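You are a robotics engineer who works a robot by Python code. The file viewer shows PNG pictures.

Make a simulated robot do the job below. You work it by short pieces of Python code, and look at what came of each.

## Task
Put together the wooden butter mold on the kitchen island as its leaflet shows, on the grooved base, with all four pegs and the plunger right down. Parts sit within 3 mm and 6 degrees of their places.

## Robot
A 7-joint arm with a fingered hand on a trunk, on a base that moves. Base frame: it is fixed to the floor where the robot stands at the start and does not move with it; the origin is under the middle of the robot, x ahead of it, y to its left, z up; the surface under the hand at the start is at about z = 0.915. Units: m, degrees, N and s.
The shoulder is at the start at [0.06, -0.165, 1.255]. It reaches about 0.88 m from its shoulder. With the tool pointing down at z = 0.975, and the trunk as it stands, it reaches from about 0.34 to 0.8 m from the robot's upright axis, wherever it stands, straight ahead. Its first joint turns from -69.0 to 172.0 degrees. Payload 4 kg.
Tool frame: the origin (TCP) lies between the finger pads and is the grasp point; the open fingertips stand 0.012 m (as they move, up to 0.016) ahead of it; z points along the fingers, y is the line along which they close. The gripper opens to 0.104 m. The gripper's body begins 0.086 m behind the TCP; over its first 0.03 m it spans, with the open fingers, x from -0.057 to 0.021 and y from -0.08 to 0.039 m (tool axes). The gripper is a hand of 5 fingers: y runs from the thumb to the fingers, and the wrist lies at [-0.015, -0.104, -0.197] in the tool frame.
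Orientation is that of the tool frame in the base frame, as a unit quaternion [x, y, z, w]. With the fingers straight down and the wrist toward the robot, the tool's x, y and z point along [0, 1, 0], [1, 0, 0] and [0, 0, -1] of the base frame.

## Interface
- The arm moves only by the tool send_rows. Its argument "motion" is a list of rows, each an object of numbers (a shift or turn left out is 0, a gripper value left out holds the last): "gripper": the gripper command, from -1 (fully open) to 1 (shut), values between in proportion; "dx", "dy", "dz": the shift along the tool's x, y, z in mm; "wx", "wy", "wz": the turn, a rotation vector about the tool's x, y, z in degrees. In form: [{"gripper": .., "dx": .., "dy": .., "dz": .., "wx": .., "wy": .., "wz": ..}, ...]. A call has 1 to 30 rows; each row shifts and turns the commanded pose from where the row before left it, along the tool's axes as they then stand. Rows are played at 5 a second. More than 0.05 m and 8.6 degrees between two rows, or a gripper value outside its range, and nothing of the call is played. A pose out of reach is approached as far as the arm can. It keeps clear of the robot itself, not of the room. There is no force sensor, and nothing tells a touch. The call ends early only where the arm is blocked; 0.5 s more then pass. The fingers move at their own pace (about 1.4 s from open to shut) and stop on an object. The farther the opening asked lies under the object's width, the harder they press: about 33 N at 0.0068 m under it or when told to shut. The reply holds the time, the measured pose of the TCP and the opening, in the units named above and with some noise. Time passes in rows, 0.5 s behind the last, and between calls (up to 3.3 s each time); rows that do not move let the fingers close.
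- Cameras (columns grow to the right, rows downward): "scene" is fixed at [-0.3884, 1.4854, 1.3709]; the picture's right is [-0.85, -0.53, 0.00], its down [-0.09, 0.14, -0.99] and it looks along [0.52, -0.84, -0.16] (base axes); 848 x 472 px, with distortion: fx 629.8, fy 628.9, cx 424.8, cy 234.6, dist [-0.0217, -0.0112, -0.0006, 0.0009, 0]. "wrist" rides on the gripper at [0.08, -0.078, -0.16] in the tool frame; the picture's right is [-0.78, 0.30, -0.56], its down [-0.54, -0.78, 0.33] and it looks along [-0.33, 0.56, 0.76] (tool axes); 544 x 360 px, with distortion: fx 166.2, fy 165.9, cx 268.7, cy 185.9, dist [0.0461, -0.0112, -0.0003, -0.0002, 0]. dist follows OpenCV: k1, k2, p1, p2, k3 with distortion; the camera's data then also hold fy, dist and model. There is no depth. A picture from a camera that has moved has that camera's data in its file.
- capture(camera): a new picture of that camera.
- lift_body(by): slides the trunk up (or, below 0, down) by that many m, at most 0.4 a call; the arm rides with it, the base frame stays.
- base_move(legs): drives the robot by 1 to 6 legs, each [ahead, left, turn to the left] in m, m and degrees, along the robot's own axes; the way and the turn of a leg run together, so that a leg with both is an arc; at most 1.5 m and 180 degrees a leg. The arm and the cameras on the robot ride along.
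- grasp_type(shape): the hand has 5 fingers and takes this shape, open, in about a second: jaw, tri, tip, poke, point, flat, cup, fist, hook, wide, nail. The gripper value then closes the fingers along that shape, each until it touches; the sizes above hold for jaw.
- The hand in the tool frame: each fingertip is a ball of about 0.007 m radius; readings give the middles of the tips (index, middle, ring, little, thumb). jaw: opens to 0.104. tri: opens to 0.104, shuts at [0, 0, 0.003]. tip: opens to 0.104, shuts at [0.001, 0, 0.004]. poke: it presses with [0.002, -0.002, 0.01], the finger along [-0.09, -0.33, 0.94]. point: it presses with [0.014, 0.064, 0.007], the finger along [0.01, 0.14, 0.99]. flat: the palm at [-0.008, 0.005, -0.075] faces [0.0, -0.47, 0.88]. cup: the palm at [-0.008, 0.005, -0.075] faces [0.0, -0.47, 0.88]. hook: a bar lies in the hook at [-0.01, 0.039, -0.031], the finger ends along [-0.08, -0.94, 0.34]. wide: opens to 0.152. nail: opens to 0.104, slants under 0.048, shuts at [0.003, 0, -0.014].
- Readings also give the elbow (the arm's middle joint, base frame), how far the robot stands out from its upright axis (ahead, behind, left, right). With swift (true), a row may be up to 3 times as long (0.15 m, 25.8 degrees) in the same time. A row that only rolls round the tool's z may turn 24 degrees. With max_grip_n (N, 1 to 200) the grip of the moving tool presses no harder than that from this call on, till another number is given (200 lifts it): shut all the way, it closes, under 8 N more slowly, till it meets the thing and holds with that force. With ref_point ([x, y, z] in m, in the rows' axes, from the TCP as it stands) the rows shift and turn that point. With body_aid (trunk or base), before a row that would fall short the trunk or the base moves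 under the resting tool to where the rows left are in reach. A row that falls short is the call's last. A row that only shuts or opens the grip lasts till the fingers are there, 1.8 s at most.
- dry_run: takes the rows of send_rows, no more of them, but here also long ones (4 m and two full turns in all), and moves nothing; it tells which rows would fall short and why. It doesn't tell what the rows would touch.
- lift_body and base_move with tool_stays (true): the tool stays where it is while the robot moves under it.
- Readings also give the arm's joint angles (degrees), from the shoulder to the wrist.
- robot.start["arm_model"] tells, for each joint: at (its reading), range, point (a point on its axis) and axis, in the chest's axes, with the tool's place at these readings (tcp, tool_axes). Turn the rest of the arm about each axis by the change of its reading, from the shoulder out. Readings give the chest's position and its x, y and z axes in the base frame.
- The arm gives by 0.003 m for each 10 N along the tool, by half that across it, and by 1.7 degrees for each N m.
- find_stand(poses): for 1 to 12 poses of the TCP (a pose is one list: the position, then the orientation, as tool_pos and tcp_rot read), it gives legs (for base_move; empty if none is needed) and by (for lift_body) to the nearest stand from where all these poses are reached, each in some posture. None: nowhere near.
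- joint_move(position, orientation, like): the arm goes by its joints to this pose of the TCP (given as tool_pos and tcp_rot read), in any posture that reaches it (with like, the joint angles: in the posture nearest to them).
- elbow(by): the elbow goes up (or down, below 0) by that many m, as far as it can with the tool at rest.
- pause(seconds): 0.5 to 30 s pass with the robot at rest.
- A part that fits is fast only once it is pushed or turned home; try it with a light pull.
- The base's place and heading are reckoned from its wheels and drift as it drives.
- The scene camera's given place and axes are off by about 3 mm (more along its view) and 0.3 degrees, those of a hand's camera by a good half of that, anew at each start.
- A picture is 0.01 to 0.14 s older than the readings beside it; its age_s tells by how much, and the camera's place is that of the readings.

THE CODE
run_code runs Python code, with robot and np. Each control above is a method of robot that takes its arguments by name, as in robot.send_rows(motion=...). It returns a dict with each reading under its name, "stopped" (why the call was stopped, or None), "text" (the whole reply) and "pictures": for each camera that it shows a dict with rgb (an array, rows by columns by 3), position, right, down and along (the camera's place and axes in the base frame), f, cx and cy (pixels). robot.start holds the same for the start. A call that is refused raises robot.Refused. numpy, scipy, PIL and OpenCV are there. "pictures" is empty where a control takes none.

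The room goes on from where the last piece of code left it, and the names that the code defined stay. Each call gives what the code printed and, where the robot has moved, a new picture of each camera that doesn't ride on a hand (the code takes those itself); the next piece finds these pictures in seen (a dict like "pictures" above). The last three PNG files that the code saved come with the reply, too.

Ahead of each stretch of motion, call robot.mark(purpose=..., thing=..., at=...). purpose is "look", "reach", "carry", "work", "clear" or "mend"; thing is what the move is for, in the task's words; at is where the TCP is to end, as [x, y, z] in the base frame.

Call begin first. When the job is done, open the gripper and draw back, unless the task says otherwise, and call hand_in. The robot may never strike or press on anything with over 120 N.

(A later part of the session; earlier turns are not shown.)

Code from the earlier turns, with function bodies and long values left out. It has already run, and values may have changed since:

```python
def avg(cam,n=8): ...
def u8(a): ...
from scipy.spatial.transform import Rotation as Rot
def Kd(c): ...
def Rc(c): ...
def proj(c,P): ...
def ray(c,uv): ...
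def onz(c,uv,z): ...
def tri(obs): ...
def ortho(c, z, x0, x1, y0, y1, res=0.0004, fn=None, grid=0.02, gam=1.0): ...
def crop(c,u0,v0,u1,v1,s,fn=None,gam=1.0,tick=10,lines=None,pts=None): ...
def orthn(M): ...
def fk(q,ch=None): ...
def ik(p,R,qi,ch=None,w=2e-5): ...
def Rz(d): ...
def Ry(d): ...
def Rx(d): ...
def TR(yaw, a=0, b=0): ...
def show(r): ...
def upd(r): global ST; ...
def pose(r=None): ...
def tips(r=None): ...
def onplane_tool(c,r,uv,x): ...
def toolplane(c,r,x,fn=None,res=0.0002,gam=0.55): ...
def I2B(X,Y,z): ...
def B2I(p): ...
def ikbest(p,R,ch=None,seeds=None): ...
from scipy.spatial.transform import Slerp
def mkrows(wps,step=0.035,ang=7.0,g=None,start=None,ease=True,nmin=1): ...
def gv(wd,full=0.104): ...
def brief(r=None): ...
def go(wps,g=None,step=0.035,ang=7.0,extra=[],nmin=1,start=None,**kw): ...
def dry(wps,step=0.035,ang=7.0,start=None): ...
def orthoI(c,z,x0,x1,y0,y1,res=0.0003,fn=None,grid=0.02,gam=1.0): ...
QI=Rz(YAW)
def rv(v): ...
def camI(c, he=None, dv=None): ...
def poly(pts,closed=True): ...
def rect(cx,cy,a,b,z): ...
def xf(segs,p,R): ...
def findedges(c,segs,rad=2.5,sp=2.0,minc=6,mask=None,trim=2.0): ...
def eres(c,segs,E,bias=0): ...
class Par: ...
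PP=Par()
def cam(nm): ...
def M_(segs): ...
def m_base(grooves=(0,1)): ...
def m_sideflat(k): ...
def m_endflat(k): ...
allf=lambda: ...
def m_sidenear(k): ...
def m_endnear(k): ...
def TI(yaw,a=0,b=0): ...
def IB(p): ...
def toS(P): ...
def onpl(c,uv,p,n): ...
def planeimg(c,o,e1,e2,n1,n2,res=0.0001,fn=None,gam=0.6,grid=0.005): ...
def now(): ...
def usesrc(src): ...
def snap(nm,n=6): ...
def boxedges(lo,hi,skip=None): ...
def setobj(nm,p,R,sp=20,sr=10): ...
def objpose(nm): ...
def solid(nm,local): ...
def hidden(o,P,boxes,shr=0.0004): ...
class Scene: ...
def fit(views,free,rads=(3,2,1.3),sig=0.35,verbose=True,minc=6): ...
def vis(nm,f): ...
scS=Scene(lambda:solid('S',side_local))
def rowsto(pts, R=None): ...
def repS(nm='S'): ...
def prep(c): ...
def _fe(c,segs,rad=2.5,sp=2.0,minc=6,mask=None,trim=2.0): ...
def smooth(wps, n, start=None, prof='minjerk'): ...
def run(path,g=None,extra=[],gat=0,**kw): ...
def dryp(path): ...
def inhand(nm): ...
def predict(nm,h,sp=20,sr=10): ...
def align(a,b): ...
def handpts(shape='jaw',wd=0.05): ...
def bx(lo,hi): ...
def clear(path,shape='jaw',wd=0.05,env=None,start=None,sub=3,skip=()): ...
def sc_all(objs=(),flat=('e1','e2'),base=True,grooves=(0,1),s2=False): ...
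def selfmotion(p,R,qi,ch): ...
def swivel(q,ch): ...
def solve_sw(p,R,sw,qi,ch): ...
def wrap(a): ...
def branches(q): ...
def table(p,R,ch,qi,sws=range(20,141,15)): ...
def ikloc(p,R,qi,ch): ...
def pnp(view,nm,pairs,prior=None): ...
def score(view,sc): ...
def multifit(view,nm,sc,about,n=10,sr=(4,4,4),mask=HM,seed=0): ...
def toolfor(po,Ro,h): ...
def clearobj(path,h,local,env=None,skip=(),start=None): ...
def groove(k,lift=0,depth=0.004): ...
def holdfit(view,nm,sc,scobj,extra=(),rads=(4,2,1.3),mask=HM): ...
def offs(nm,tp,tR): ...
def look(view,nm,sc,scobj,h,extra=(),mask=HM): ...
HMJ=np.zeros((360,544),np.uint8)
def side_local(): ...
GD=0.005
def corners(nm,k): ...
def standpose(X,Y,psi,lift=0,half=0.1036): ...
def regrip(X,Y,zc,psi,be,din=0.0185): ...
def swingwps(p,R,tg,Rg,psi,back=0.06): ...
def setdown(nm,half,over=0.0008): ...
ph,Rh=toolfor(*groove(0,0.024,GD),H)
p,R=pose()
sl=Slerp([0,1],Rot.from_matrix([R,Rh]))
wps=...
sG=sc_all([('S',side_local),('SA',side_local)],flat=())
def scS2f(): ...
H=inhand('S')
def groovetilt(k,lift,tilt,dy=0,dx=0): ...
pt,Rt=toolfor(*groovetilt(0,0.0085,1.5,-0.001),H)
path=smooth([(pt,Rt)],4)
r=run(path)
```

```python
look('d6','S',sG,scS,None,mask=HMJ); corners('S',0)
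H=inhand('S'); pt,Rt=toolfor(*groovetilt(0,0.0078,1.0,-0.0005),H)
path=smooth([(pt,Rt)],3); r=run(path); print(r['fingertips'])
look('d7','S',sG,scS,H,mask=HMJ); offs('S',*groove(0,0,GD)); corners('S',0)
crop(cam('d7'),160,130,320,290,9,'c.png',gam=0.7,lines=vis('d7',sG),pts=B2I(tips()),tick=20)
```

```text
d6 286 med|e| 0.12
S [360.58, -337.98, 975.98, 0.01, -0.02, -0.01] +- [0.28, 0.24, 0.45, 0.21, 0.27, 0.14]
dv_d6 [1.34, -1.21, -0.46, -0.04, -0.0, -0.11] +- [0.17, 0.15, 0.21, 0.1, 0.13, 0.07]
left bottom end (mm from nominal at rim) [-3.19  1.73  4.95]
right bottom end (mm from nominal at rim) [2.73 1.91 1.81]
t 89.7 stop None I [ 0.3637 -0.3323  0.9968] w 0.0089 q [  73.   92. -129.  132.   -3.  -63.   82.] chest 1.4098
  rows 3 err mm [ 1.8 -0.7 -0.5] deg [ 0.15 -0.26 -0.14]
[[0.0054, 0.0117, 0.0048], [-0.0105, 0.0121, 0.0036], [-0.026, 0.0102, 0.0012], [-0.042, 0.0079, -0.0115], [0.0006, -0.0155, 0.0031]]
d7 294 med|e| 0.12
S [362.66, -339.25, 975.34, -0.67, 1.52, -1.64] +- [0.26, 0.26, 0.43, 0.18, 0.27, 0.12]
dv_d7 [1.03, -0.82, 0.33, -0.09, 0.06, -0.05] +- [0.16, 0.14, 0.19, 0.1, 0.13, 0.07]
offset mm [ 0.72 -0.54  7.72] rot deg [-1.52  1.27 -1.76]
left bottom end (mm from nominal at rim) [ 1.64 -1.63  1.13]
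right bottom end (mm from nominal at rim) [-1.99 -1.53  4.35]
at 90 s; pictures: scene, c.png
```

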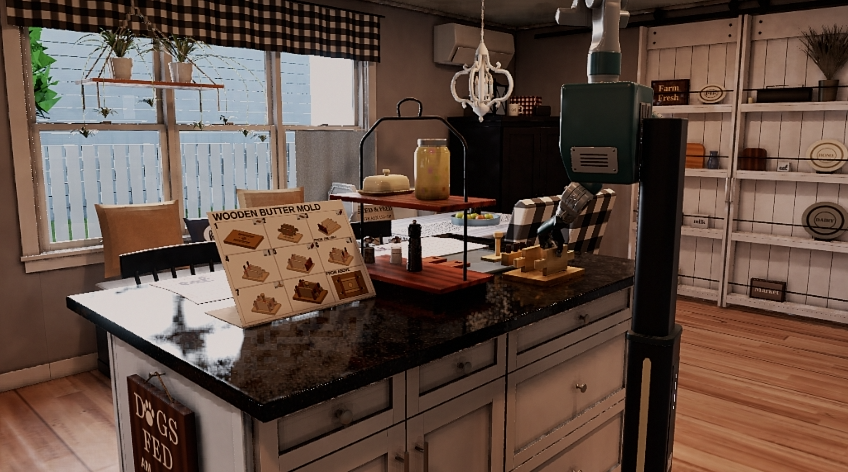

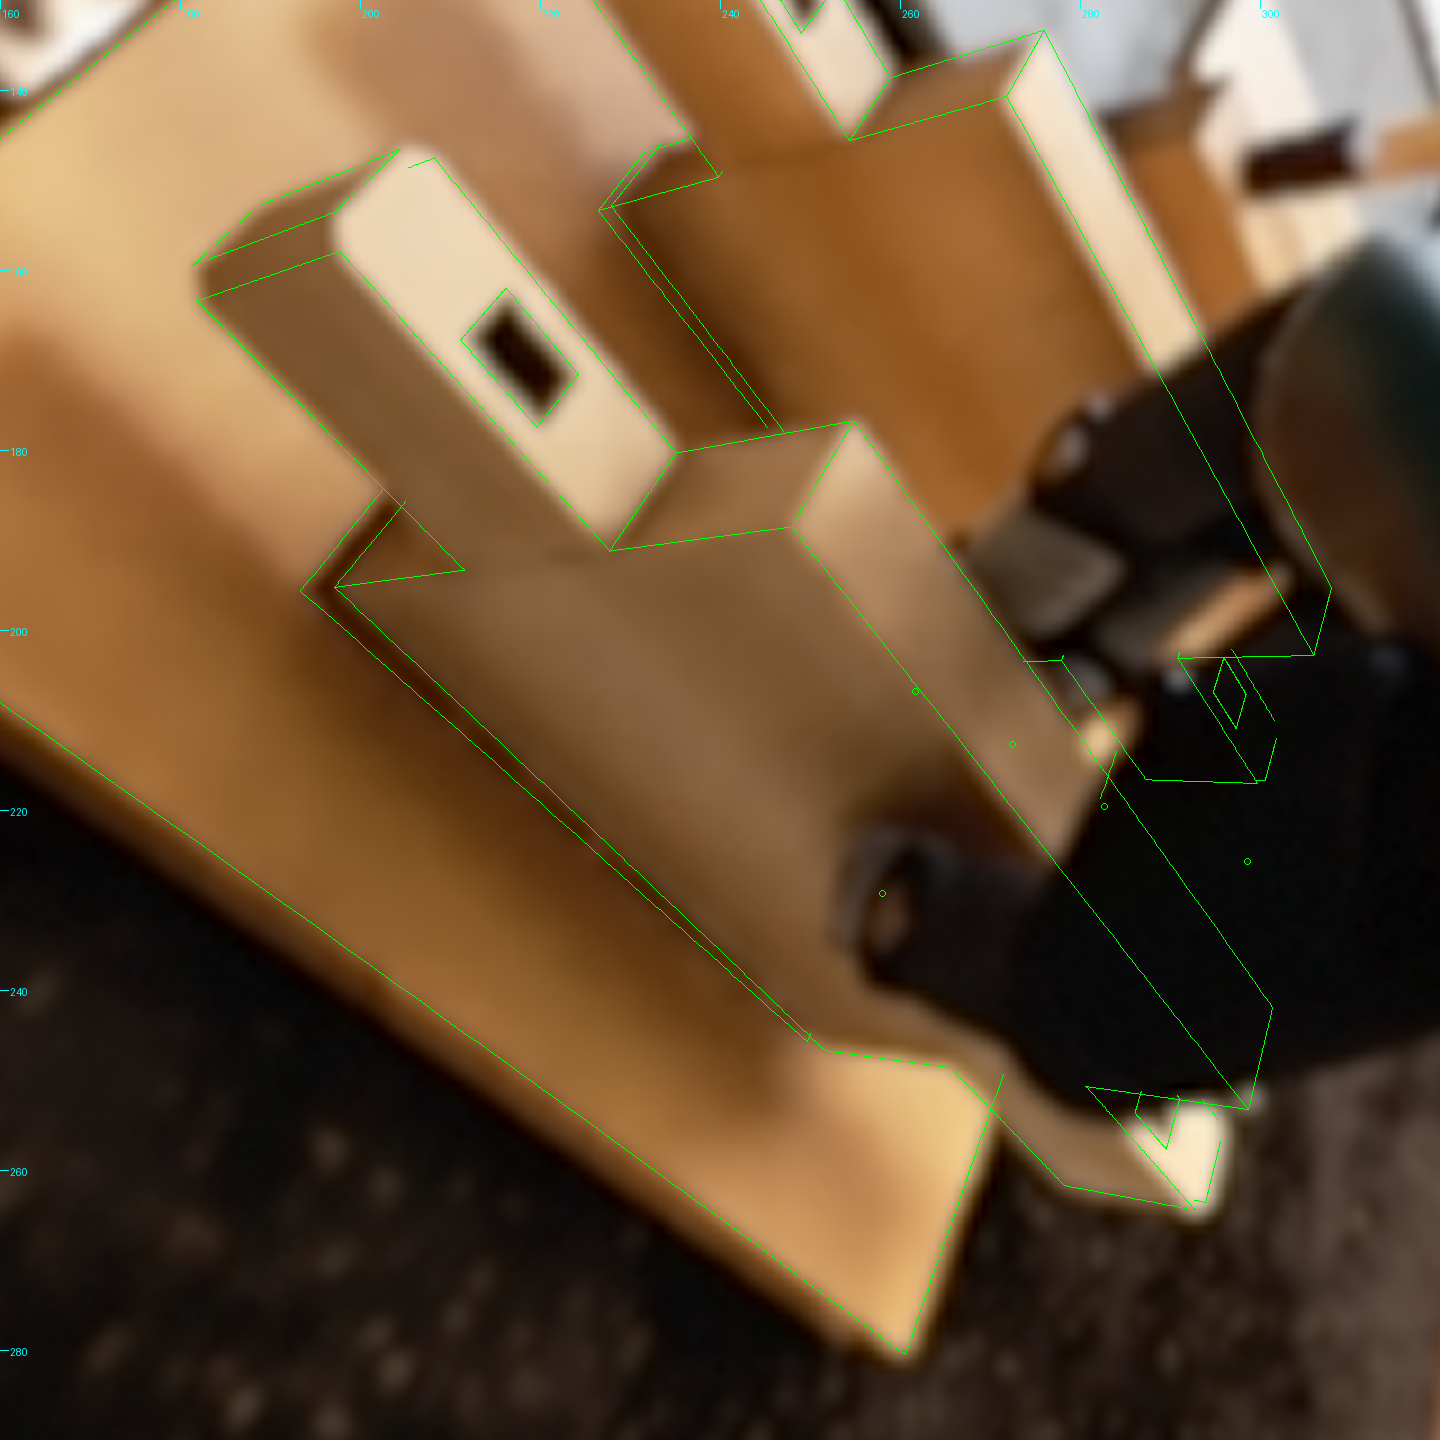

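```python
H=inhand('S'); p,R=pose(); po,Ro=objpose('S')
def moveobj(d,rot=(0,0,0),about=None,nm='S'):
    p,R=pose(); D=QI@rv(np.array(rot,float))@QI.T; a=p if about is None else IB(about)
    return a+D@(p-a)+IB(d),D@R
bc=po+Ro@[0.0397,0,0]
path=[moveobj([0.0001,0.0002,0],(0,-0.6,1.5),bc),moveobj([0.0001,0.0004,-0.0015],(0,-0.6,1.5),bc),moveobj([0.0001,0.0012,-0.003],(0,-0.6,1.5),bc),moveobj([0.0001,0.002,-0.0038],(0,-0.6,1.5),bc)]
r=run(path); print(r['fingertips'])
look('d8','S',sG,scS,H,mask=HMJ); offs('S',*groove(0,0,GD)); corners('S',0)
crop(cam('d8'),160,130,320,290,9,'c.png',gam=0.7,lines=vis('d8',sG),pts=B2I(tips()),tick=20)
```

```text
t 91.0 stop None I [ 0.3622 -0.3313  0.9928] w 0.0088 q [  72.   92. -129.  132.   -5.  -62.   82.] chest 1.4098
  rows 4 err mm [-0.8 -1.  -0.2] deg [0.23 0.31 0.14]
[[0.0054, 0.0117, 0.0048], [-0.0105, 0.0121, 0.0036], [-0.026, 0.0102, 0.0012], [-0.042, 0.0079, -0.0115], [0.0001, -0.0156, 0.0039]]
d8 268 med|e| 0.12
S [361.99, -338.15, 972.16, 1.31, 1.77, 0.08] +- [0.27, 0.26, 0.46, 0.22, 0.31, 0.13]
dv_d8 [0.95, -0.91, -0.13, -0.07, 0.03, -0.02] +- [0.16, 0.14, 0.2, 0.1, 0.13, 0.07]
offset mm [0.04 0.56 4.53] rot deg [ 0.    2.73 -0.01]
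left bottom end (mm from nominal at rim) [-1.83  0.55 -0.44]
right bottom end (mm from nominal at rim) [-1.86  0.55 -0.41]
at 91 s; pictures: scene, c.png
```

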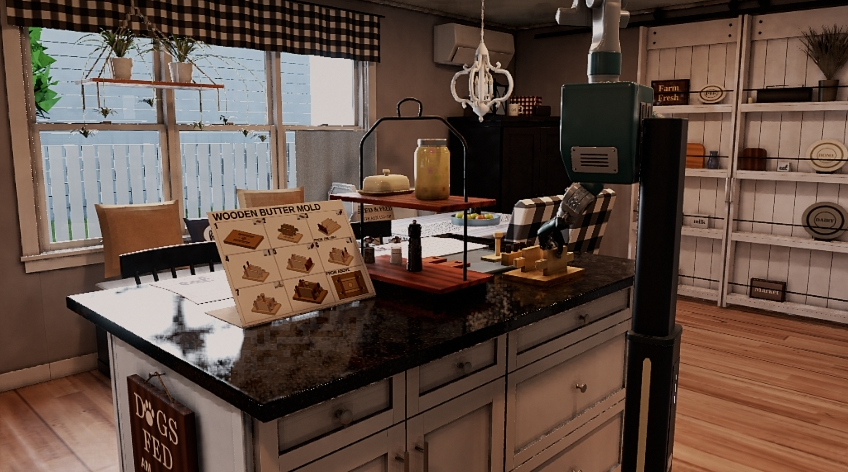

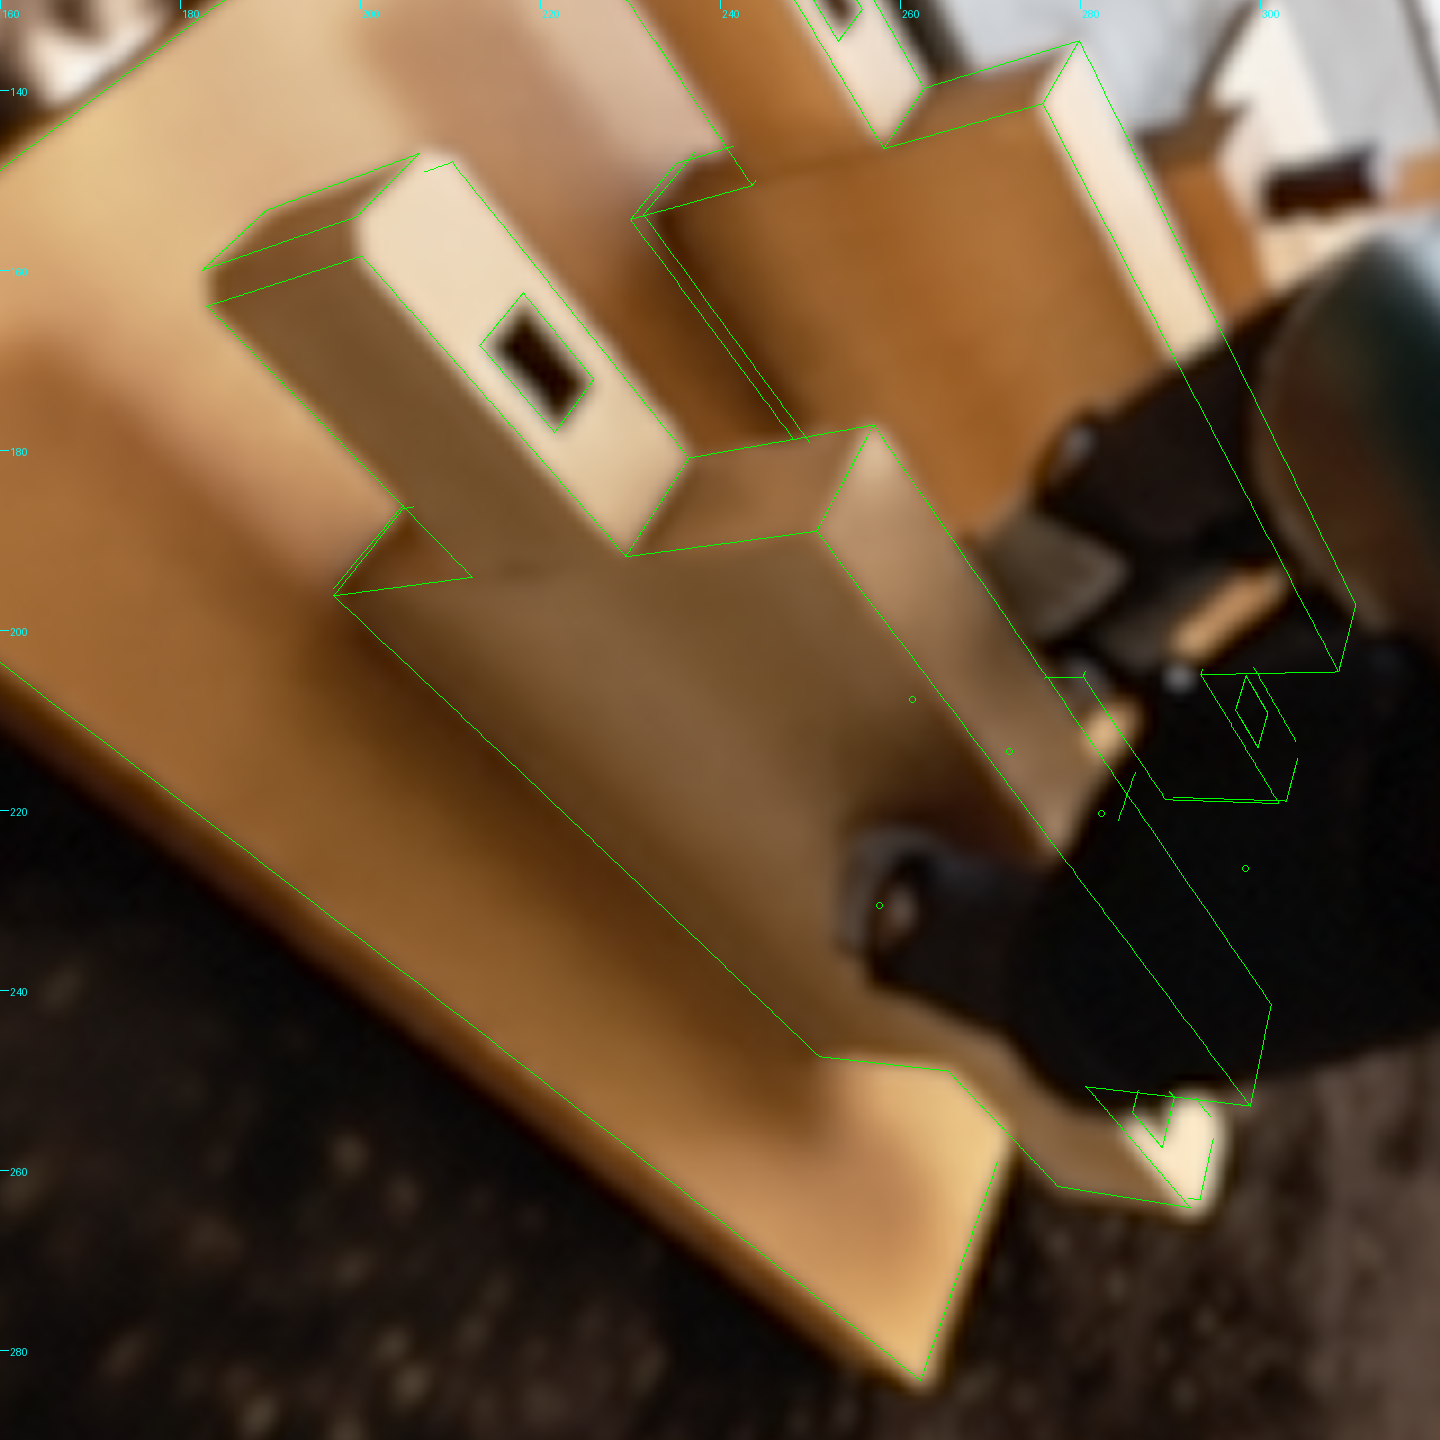

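```python
H=inhand('S'); po,Ro=objpose('S')
path=[moveobj([0.0003,-0.0002,0.0008],(0,-1.3,0),po),moveobj([0.0006,-0.0003,0.0008],(0,-2.7,0),po),moveobj([0.0007,-0.0003,0.0],(0,-2.7,0),po),moveobj([0.0006,-0.0003,-0.002],(0,-2.7,0),po),moveobj([0.0004,-0.0003,-0.004],(0,-2.7,0),po)]
r=run(path); print(r['fingertips'])
look('d9','S',sG,scS,H,mask=HMJ); offs('S',*groove(0,0,GD)); corners('S',0)
crop(cam('d9'),160,130,320,290,9,'c.png',gam=0.7,lines=vis('d9',sG),pts=B2I(tips()),tick=20)
```

```text
t 92.5 stop None I [ 0.3619 -0.3313  0.9905] w 0.0111 q [  70.   91. -131.  132.  -11.  -64.   87.] chest 1.4105
  rows 5 err mm [0.3 0.2 1.7] deg [-0.46 -0.03  0.04]
[[0.0058, 0.0117, 0.0033], [-0.0112, 0.0123, 0.0026], [-0.0274, 0.0107, 0.0007], [-0.042, 0.0079, -0.0115], [0.0012, -0.0145, 0.0022]]
d9 274 med|e| 0.12
S [361.83, -338.22, 972.12, 0.52, 2.86, -0.26] +- [0.28, 0.25, 0.42, 0.21, 0.32, 0.14]
dv_d9 [0.95, -0.11, 0.16, -0.07, 0.02, -0.05] +- [0.15, 0.14, 0.2, 0.1, 0.13, 0.07]
offset mm [-0.11  0.49  4.49] rot deg [ 0.07  2.87 -0.22]
left bottom end (mm from nominal at rim) [-1.87  0.53 -0.41]
right bottom end (mm from nominal at rim) [-2.33  0.53 -0.51]
at 92 s; pictures: scene, c.png
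```

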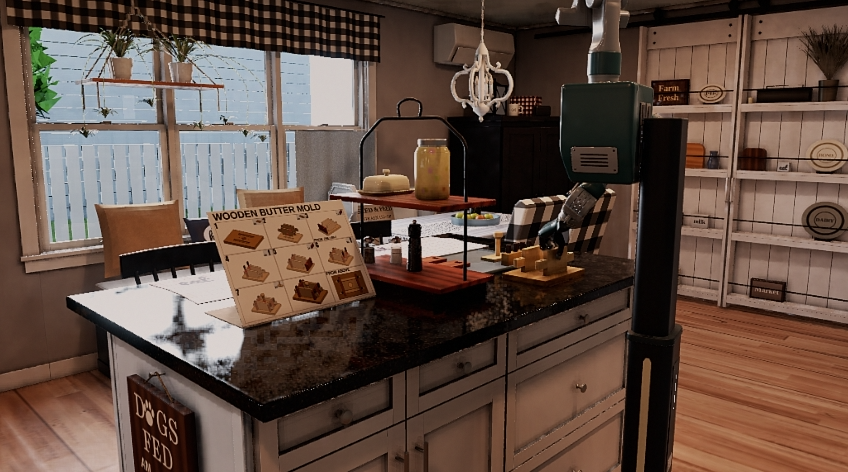

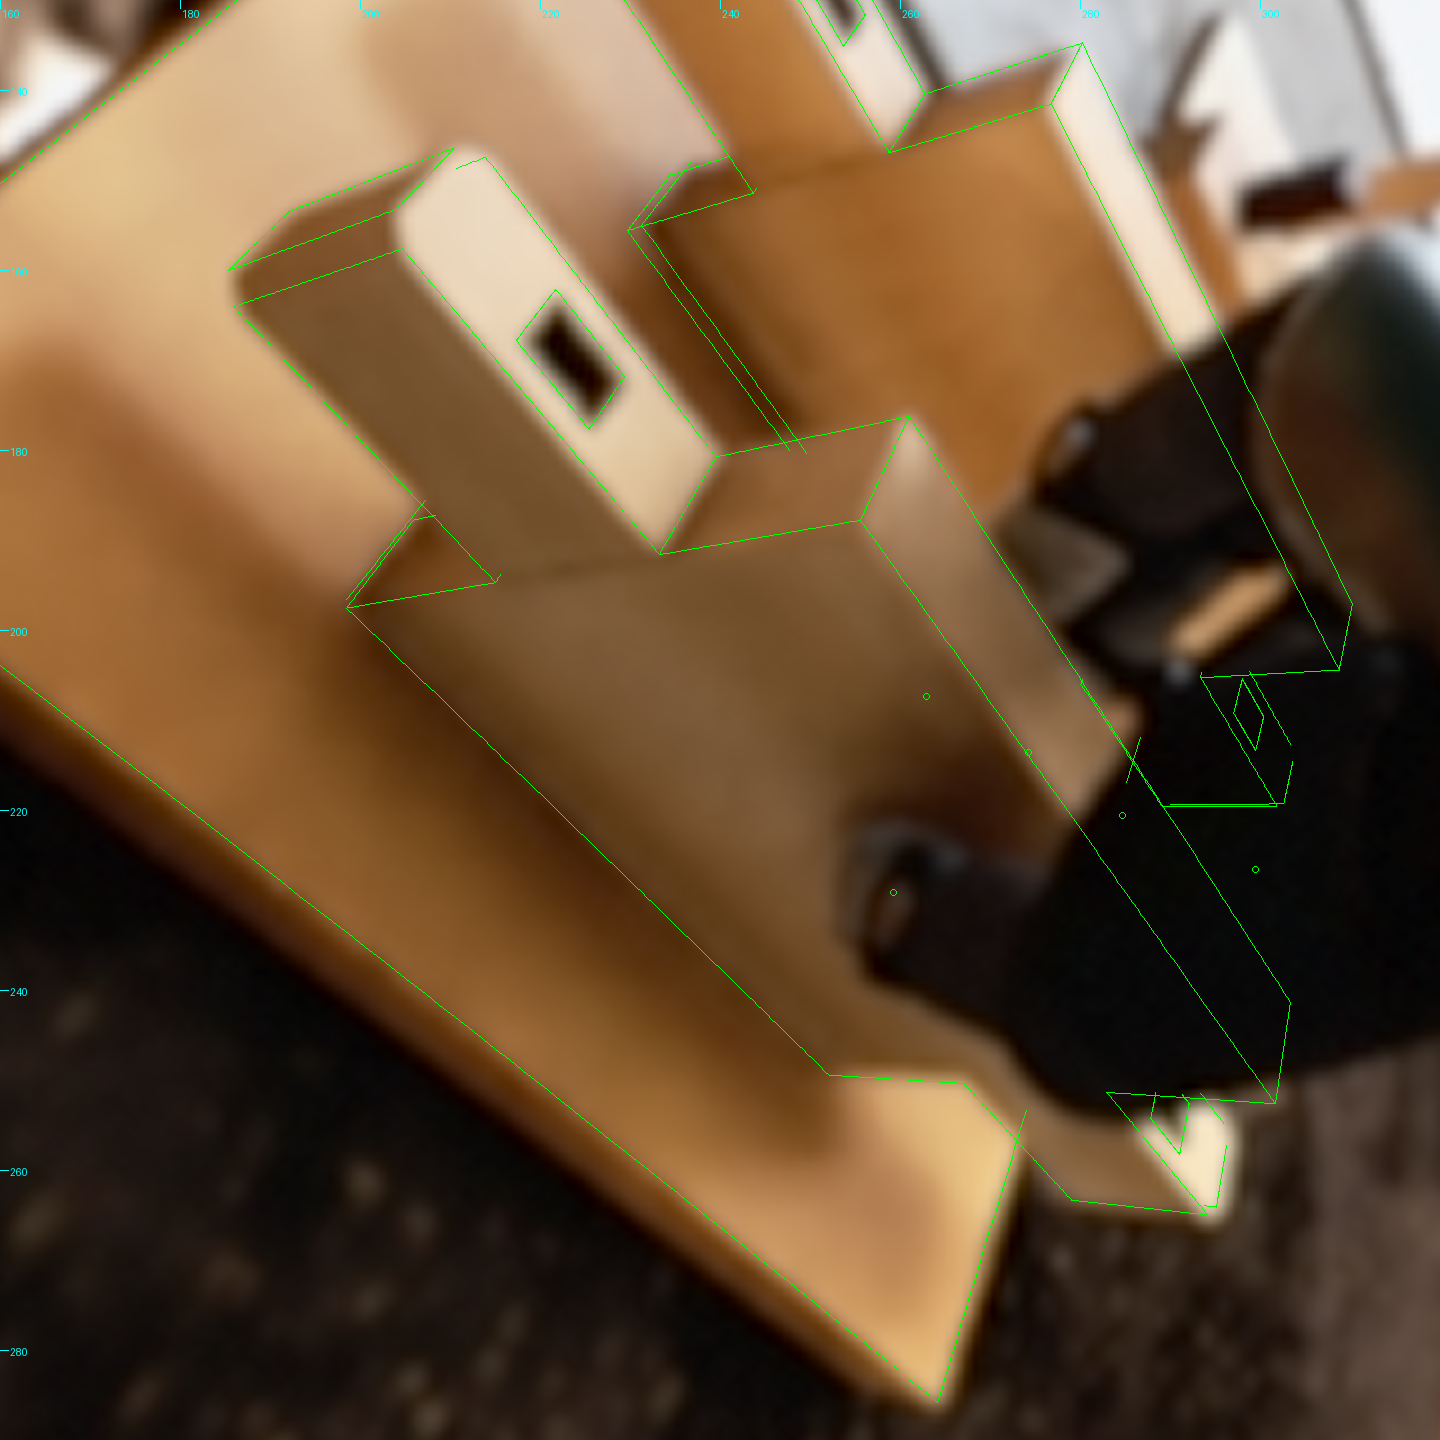

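```python
H=inhand('S'); p,R=pose()
path=[(p+[0,0,0.0035],R),(p+[0,0,0.0062],R)]
r=run(path); print(r['fingertips'])
look('d10','S',sG,scS,H,mask=HMJ); offs('S',*groove(0,0,GD)); corners('S',0)
crop(cam('d10'),160,130,320,290,9,'c.png',gam=0.7,lines=vis('d10',sG),pts=B2I(tips()),tick=20)
```

```text
t 93.4 stop None I [ 0.3616 -0.3313  0.9942] w 0.0096 q [  71.   92. -130.  133.  -10.  -64.   86.] chest 1.4104
  rows 2 err mm [-0.3  0.  -2.5] deg [ 0.07  0.09 -0.02]
[[0.0059, 0.0133, 0.0045], [-0.0112, 0.0123, 0.0026], [-0.0278, 0.0103, 0.0003], [-0.042, 0.0079, -0.0115], [0.0011, -0.0162, 0.0038]]
d10 303 med|e| 0.13
S [361.39, -337.81, 975.88, 2.03, -3.07, -2.0] +- [0.27, 0.25, 0.39, 0.18, 0.26, 0.14]
dv_d10 [0.68, 0.06, 0.58, -0.02, 0.0, -0.08] +- [0.15, 0.15, 0.2, 0.1, 0.13, 0.07]
offset mm [-0.55  0.9   8.25] rot deg [ 2.23 -0.11 -2.17]
left bottom end (mm from nominal at rim) [1.8  2.35 5.6 ]
right bottom end (mm from nominal at rim) [-2.71  2.53  0.96]
at 93 s; pictures: scene, c.png
```

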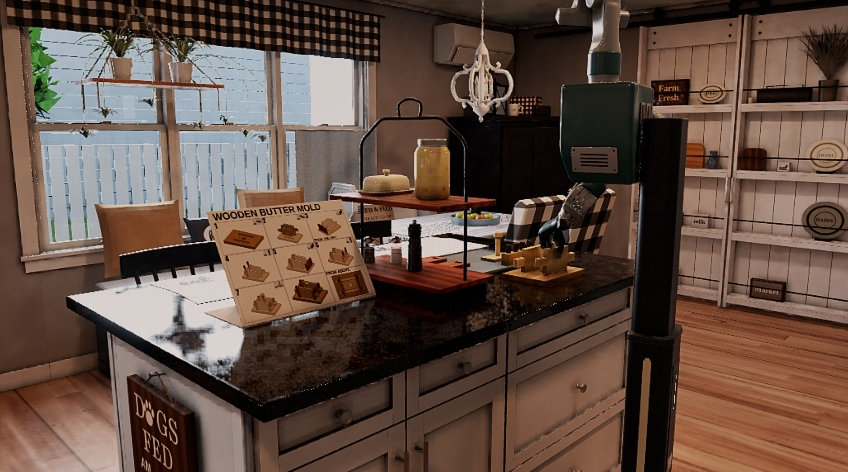

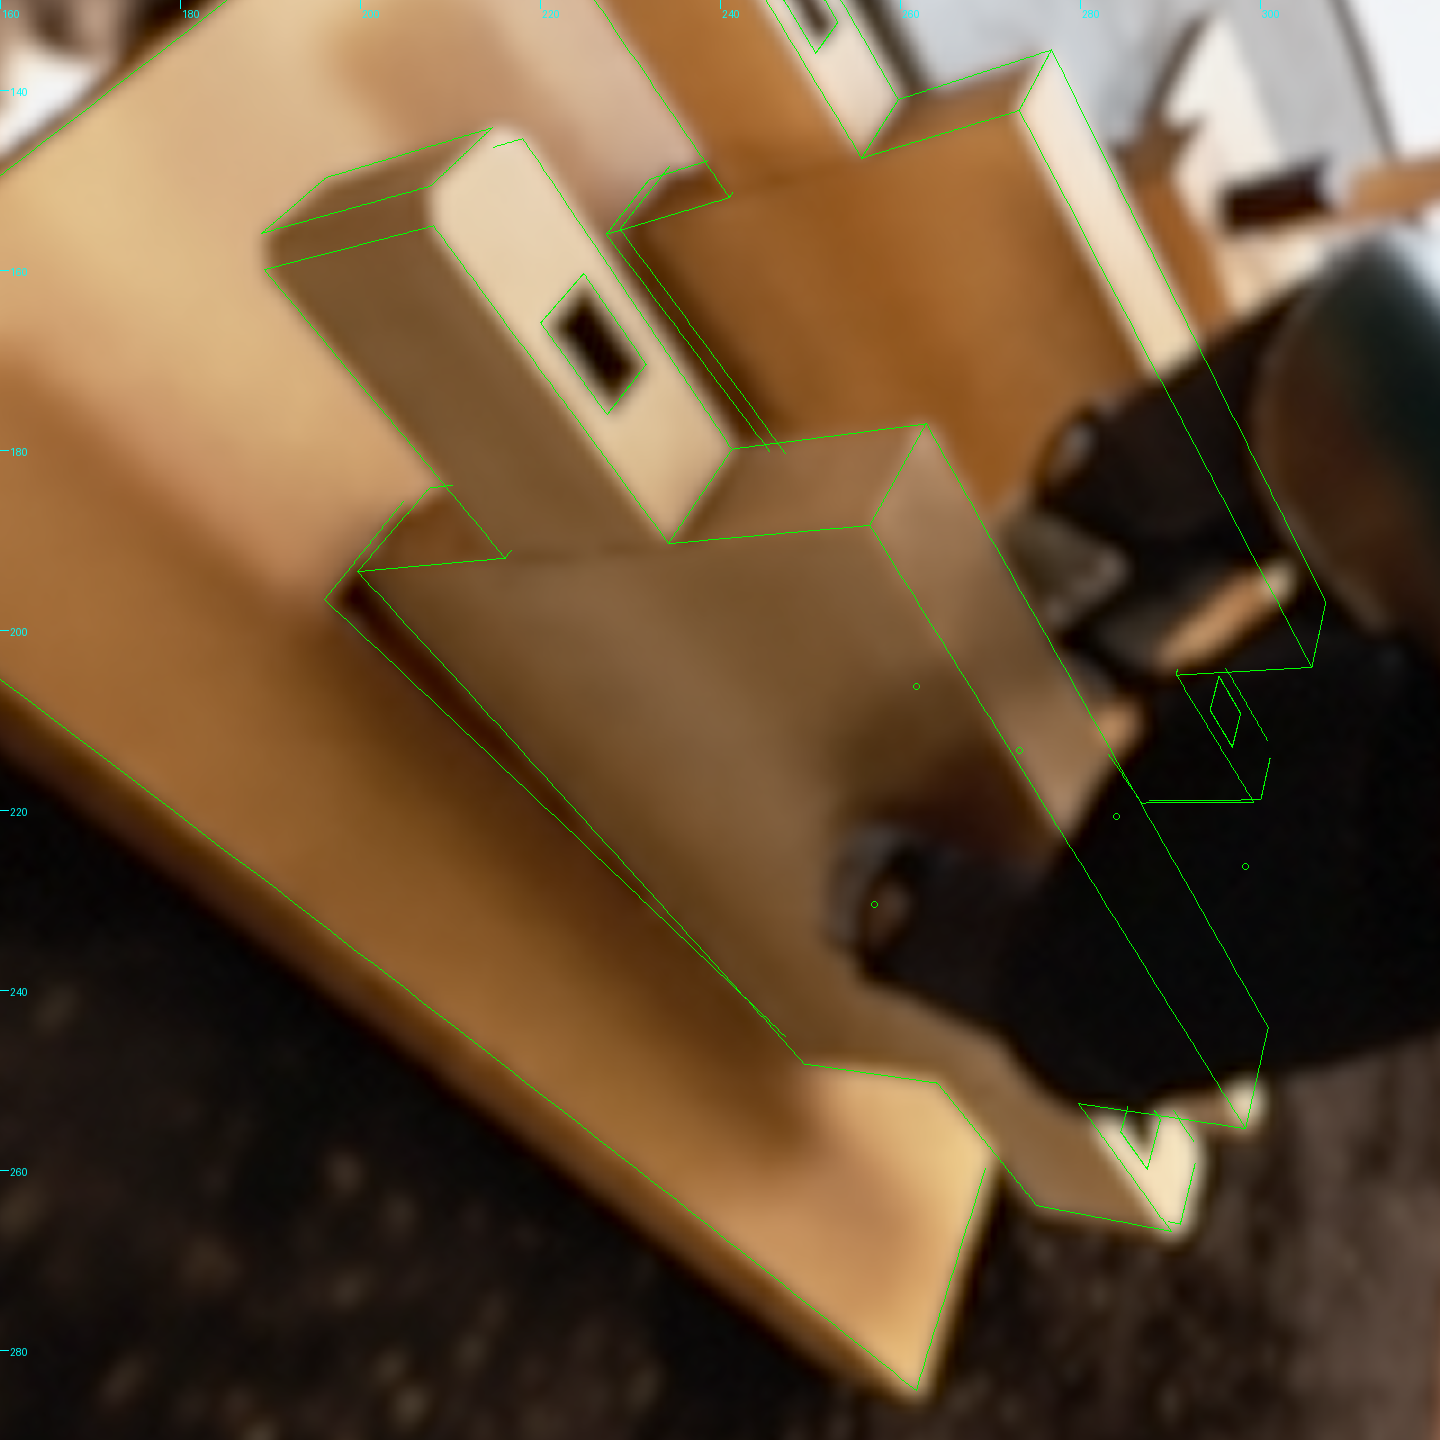

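```python
H=inhand('S'); pt,Rt=toolfor(*groove(0,0.0085,GD),H)
path=smooth([(pt,Rt)],3); r=run(path,g=1,extra=[{},{}],max_grip_n=18); print(r['fingertips'])
look('d11','S',sG,scS,H,mask=HMJ); offs('S',*groove(0,0,GD)); corners('S',0)
crop(cam('d11'),160,130,320,290,9,'c.png',gam=0.7,lines=vis('d11',sG),pts=B2I(tips()),tick=20)
```

```text
t 94.5 stop None I [ 0.3633 -0.3304  0.9951] w 0.0075 q [  70.   91. -130.  132.  -11.  -65.   84.] chest 1.4105
  rows 3 err mm [1.4 1.1 0.9] deg [ 0.29 -0.09 -0.44]
[[0.0059, 0.0133, 0.0045], [-0.01, 0.0108, 0.0036], [-0.0273, 0.0093, 0.0008], [-0.0423, 0.0072, -0.0115], [0.0027, -0.0131, 0.003]]
d11 314 med|e| 0.12
S [363.99, -337.56, 975.84, 0.5, -0.44, -1.73] +- [0.29, 0.26, 0.39, 0.17, 0.24, 0.14]
dv_d11 [0.89, -0.41, 0.04, -0.01, 0.02, -0.08] +- [0.15, 0.14, 0.2, 0.1, 0.13, 0.07]
offset mm [2.05 1.15 8.21] rot deg [ 0.79 -0.54 -2.17]
left bottom end (mm from nominal at rim) [4.68 1.65 4.05]
right bottom end (mm from nominal at rim) [0.17 1.74 2.38]
at 95 s; pictures: scene, c.png
```

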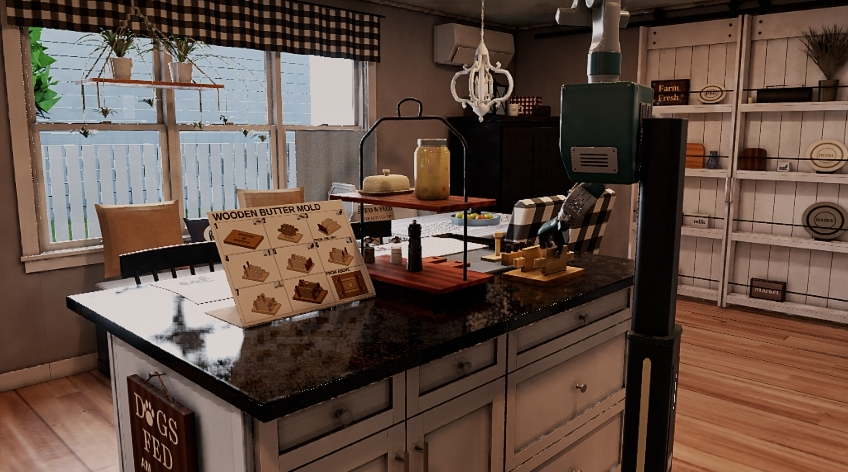

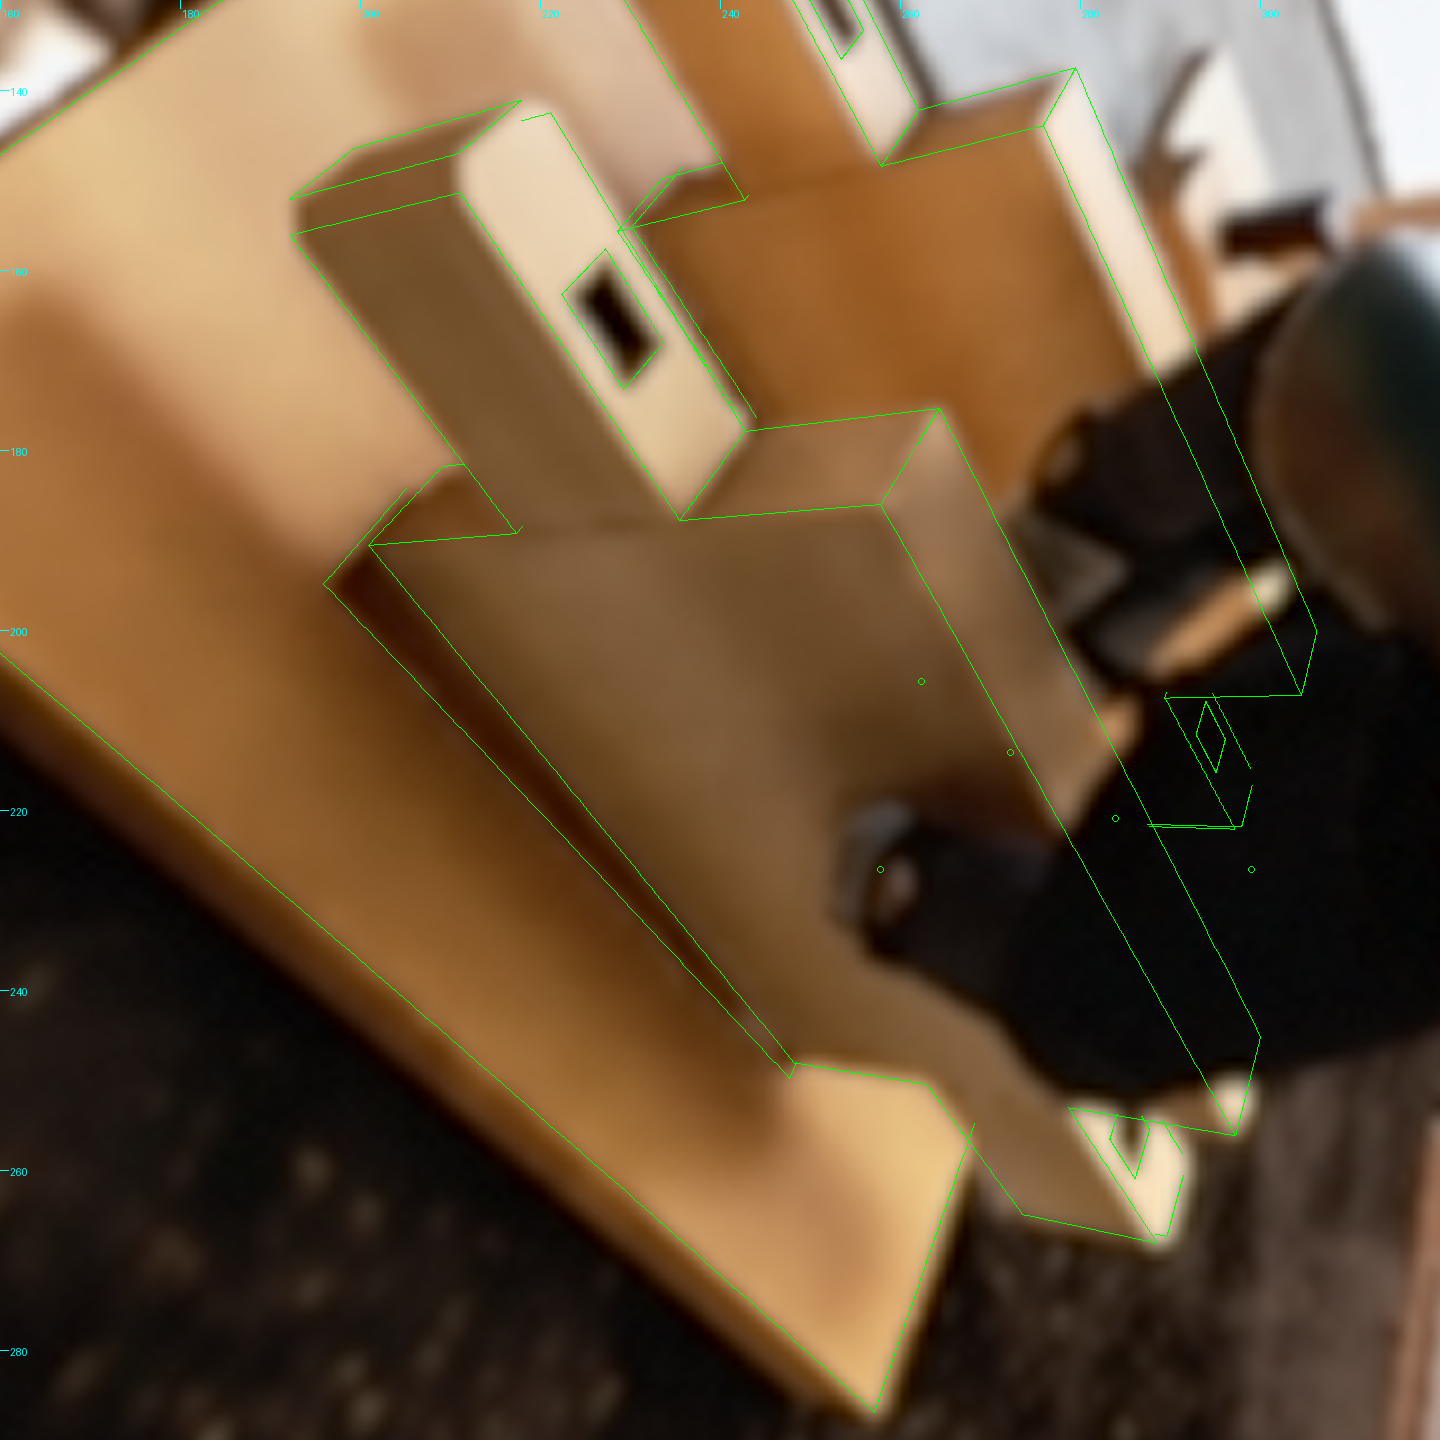

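```python
H=inhand('S'); pt,Rt=toolfor(*groove(0,0.0065,GD),H); p,R=pose(); pt=p+0.85*(pt-p)
path=smooth([(pt,Rt)],3); r=run(path); print(r['fingertips'])
look('d12','S',sG,scS,H,mask=HMJ); offs('S',*groove(0,0,GD)); corners('S',0)
```

```text
t 95.4 stop None I [ 0.3619 -0.3307  0.9933] w 0.0075 q [  70.   92. -130.  132.  -12.  -63.   82.] chest 1.4105
  rows 3 err mm [ 0.4  0.4 -0.3] deg [-0.26  0.08  0.13]
[[0.0059, 0.0133, 0.0045], [-0.01, 0.0108, 0.0036], [-0.0273, 0.0093, 0.0008], [-0.0423, 0.0072, -0.0115], [0.0027, -0.0131, 0.003]]
d12 281 med|e| 0.11
S [361.53, -339.91, 973.85, 0.31, 0.46, -0.02] +- [0.28, 0.25, 0.38, 0.18, 0.3, 0.14]
dv_d12 [-0.28, -1.26, 0.08, 0.0, 0.01, -0.06] +- [0.15, 0.14, 0.2, 0.1, 0.12, 0.07]
offset mm [-0.41 -1.2   6.22] rot deg [0.05 0.54 0.11]
left bottom end (mm from nominal at rim) [-0.9  -1.17  1.27]
right bottom end (mm from nominal at rim) [-0.66 -1.17  1.17]
at 95 s; pictures: scene
```

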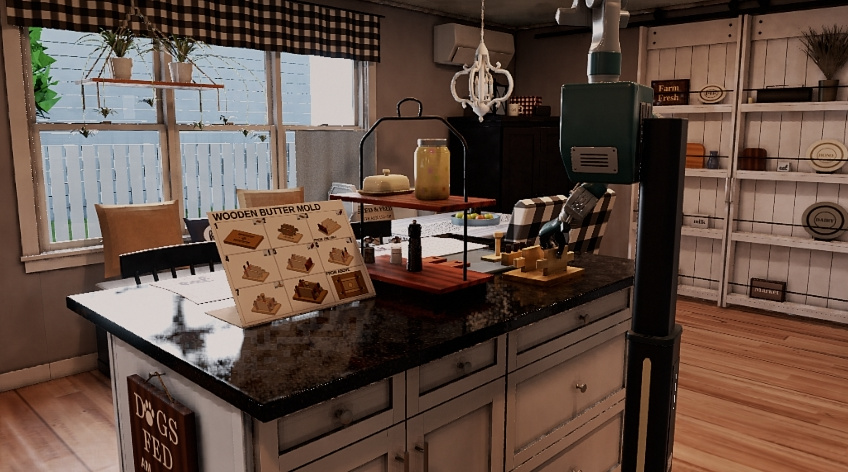

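```python
H=inhand('S')
path=[moveobj([0.0006,0.0008,0]),moveobj([0.0006,0.0008,-0.001]),moveobj([0.0006,0.0008,-0.003]),moveobj([0.0006,0.0008,-0.0055])]
r=run(path); print(r['fingertips'])
look('d13','S',sG,scS,H,mask=HMJ); offs('S',*groove(0,0,GD)); corners('S',0)
crop(cam('d13'),160,130,320,290,9,'c.png',gam=0.7,lines=vis('d13',sG),pts=B2I(tips()),tick=20)
```

```text
t 96.5 stop None I [ 0.3614 -0.3302  0.9894] w 0.0076 q [  69.   91. -130.  132.  -13.  -64.   84.] chest 1.4106
  rows 4 err mm [-1.1 -0.3  1.6] deg [ 0.09 -0.06  0.02]
[[0.0059, 0.0133, 0.0045], [-0.0096, 0.0106, 0.0035], [-0.0286, 0.0087, -0.0005], [-0.0423, 0.0072, -0.0115], [0.0012, -0.0131, 0.0026]]
d13 276 med|e| 0.1
S [362.26, -338.85, 970.39, -2.63, -0.23, -0.05] +- [0.29, 0.28, 0.38, 0.19, 0.31, 0.14]
dv_d13 [0.34, -1.19, -0.66, -0.02, 0.01, -0.07] +- [0.15, 0.13, 0.2, 0.1, 0.13, 0.07]
offset mm [ 0.31 -0.14  2.76] rot deg [-2.49  0.25  0.08]
left bottom end (mm from nominal at rim) [ 0.07 -1.92 -4.79]
right bottom end (mm from nominal at rim) [ 0.24 -1.81  0.39]
at 96 s; pictures: scene, c.png
```

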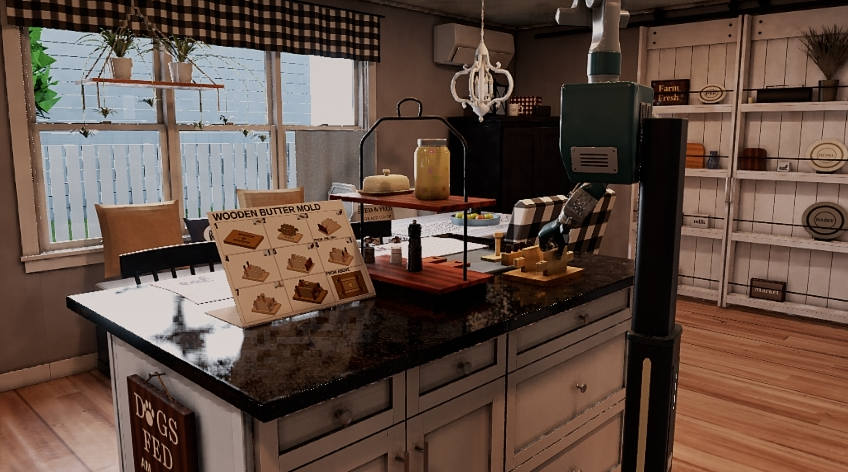

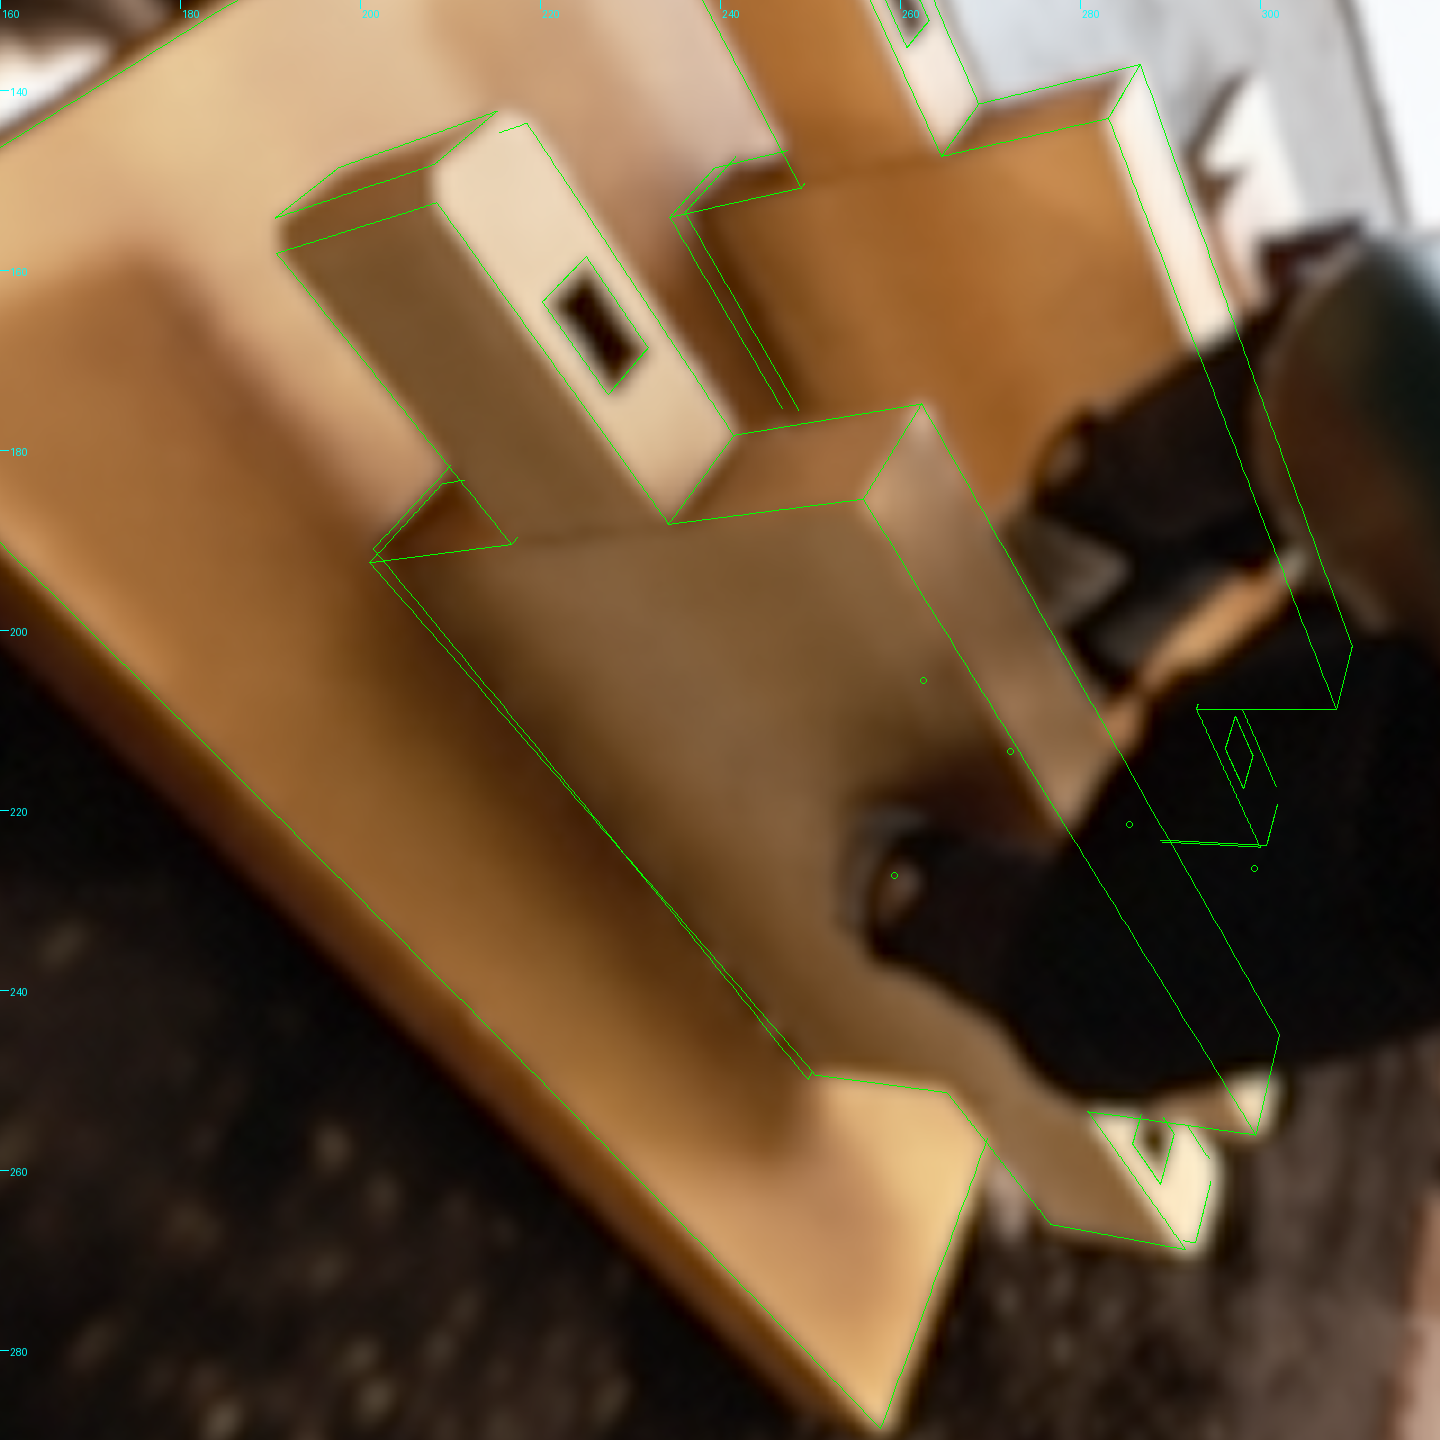

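```python
H=inhand('S')
path=[moveobj([0,0.0003,0.003]),moveobj([0,0.0018,0.0036]),moveobj([0,0.0028,0.0036]),moveobj([0,0.0028,0.003]),moveobj([0,0.0015,0.0005],(2.0,0,0)),moveobj([0,0.001,-0.0018],(2.3,0,0))]
r=run(path); print(r['fingertips'])
look('d14','S',sG,scS,H,mask=HMJ); offs('S',*groove(0,0,GD)); corners('S',0)
crop(cam('d14'),160,130,320,290,9,'c.png',gam=0.7,lines=vis('d14',sG),pts=B2I(tips()),tick=20)
```

```text
t 98.0 stop None I [ 0.3613 -0.33    0.9869] w 0.0068 q [  69.   92. -130.  131.  -14.  -60.   85.] chest 1.4108
  rows 6 err mm [-0.  -0.8 -0.7] deg [-0.1  -0.06  0.28]
[[0.0059, 0.0133, 0.0045], [-0.0111, 0.0117, 0.0038], [-0.0286, 0.0087, -0.0005], [-0.0423, 0.0072, -0.0115], [0.0012, -0.0131, 0.0026]]
d14 275 med|e| 0.1
S [361.84, -338.09, 967.72, 0.27, 0.28, -0.04] +- [0.31, 0.27, 0.42, 0.2, 0.33, 0.15]
dv_d14 [0.99, -0.83, -0.31, -0.05, 0.02, -0.03] +- [0.16, 0.14, 0.21, 0.1, 0.12, 0.07]
offset mm [-0.1   0.61  0.1 ] rot deg [-0.02  0.47  0.32]
left bottom end (mm from nominal at rim) [-0.77  0.59 -4.92]
right bottom end (mm from nominal at rim) [-0.09  0.6  -4.88]
at 98 s; pictures: scene, c.png
```

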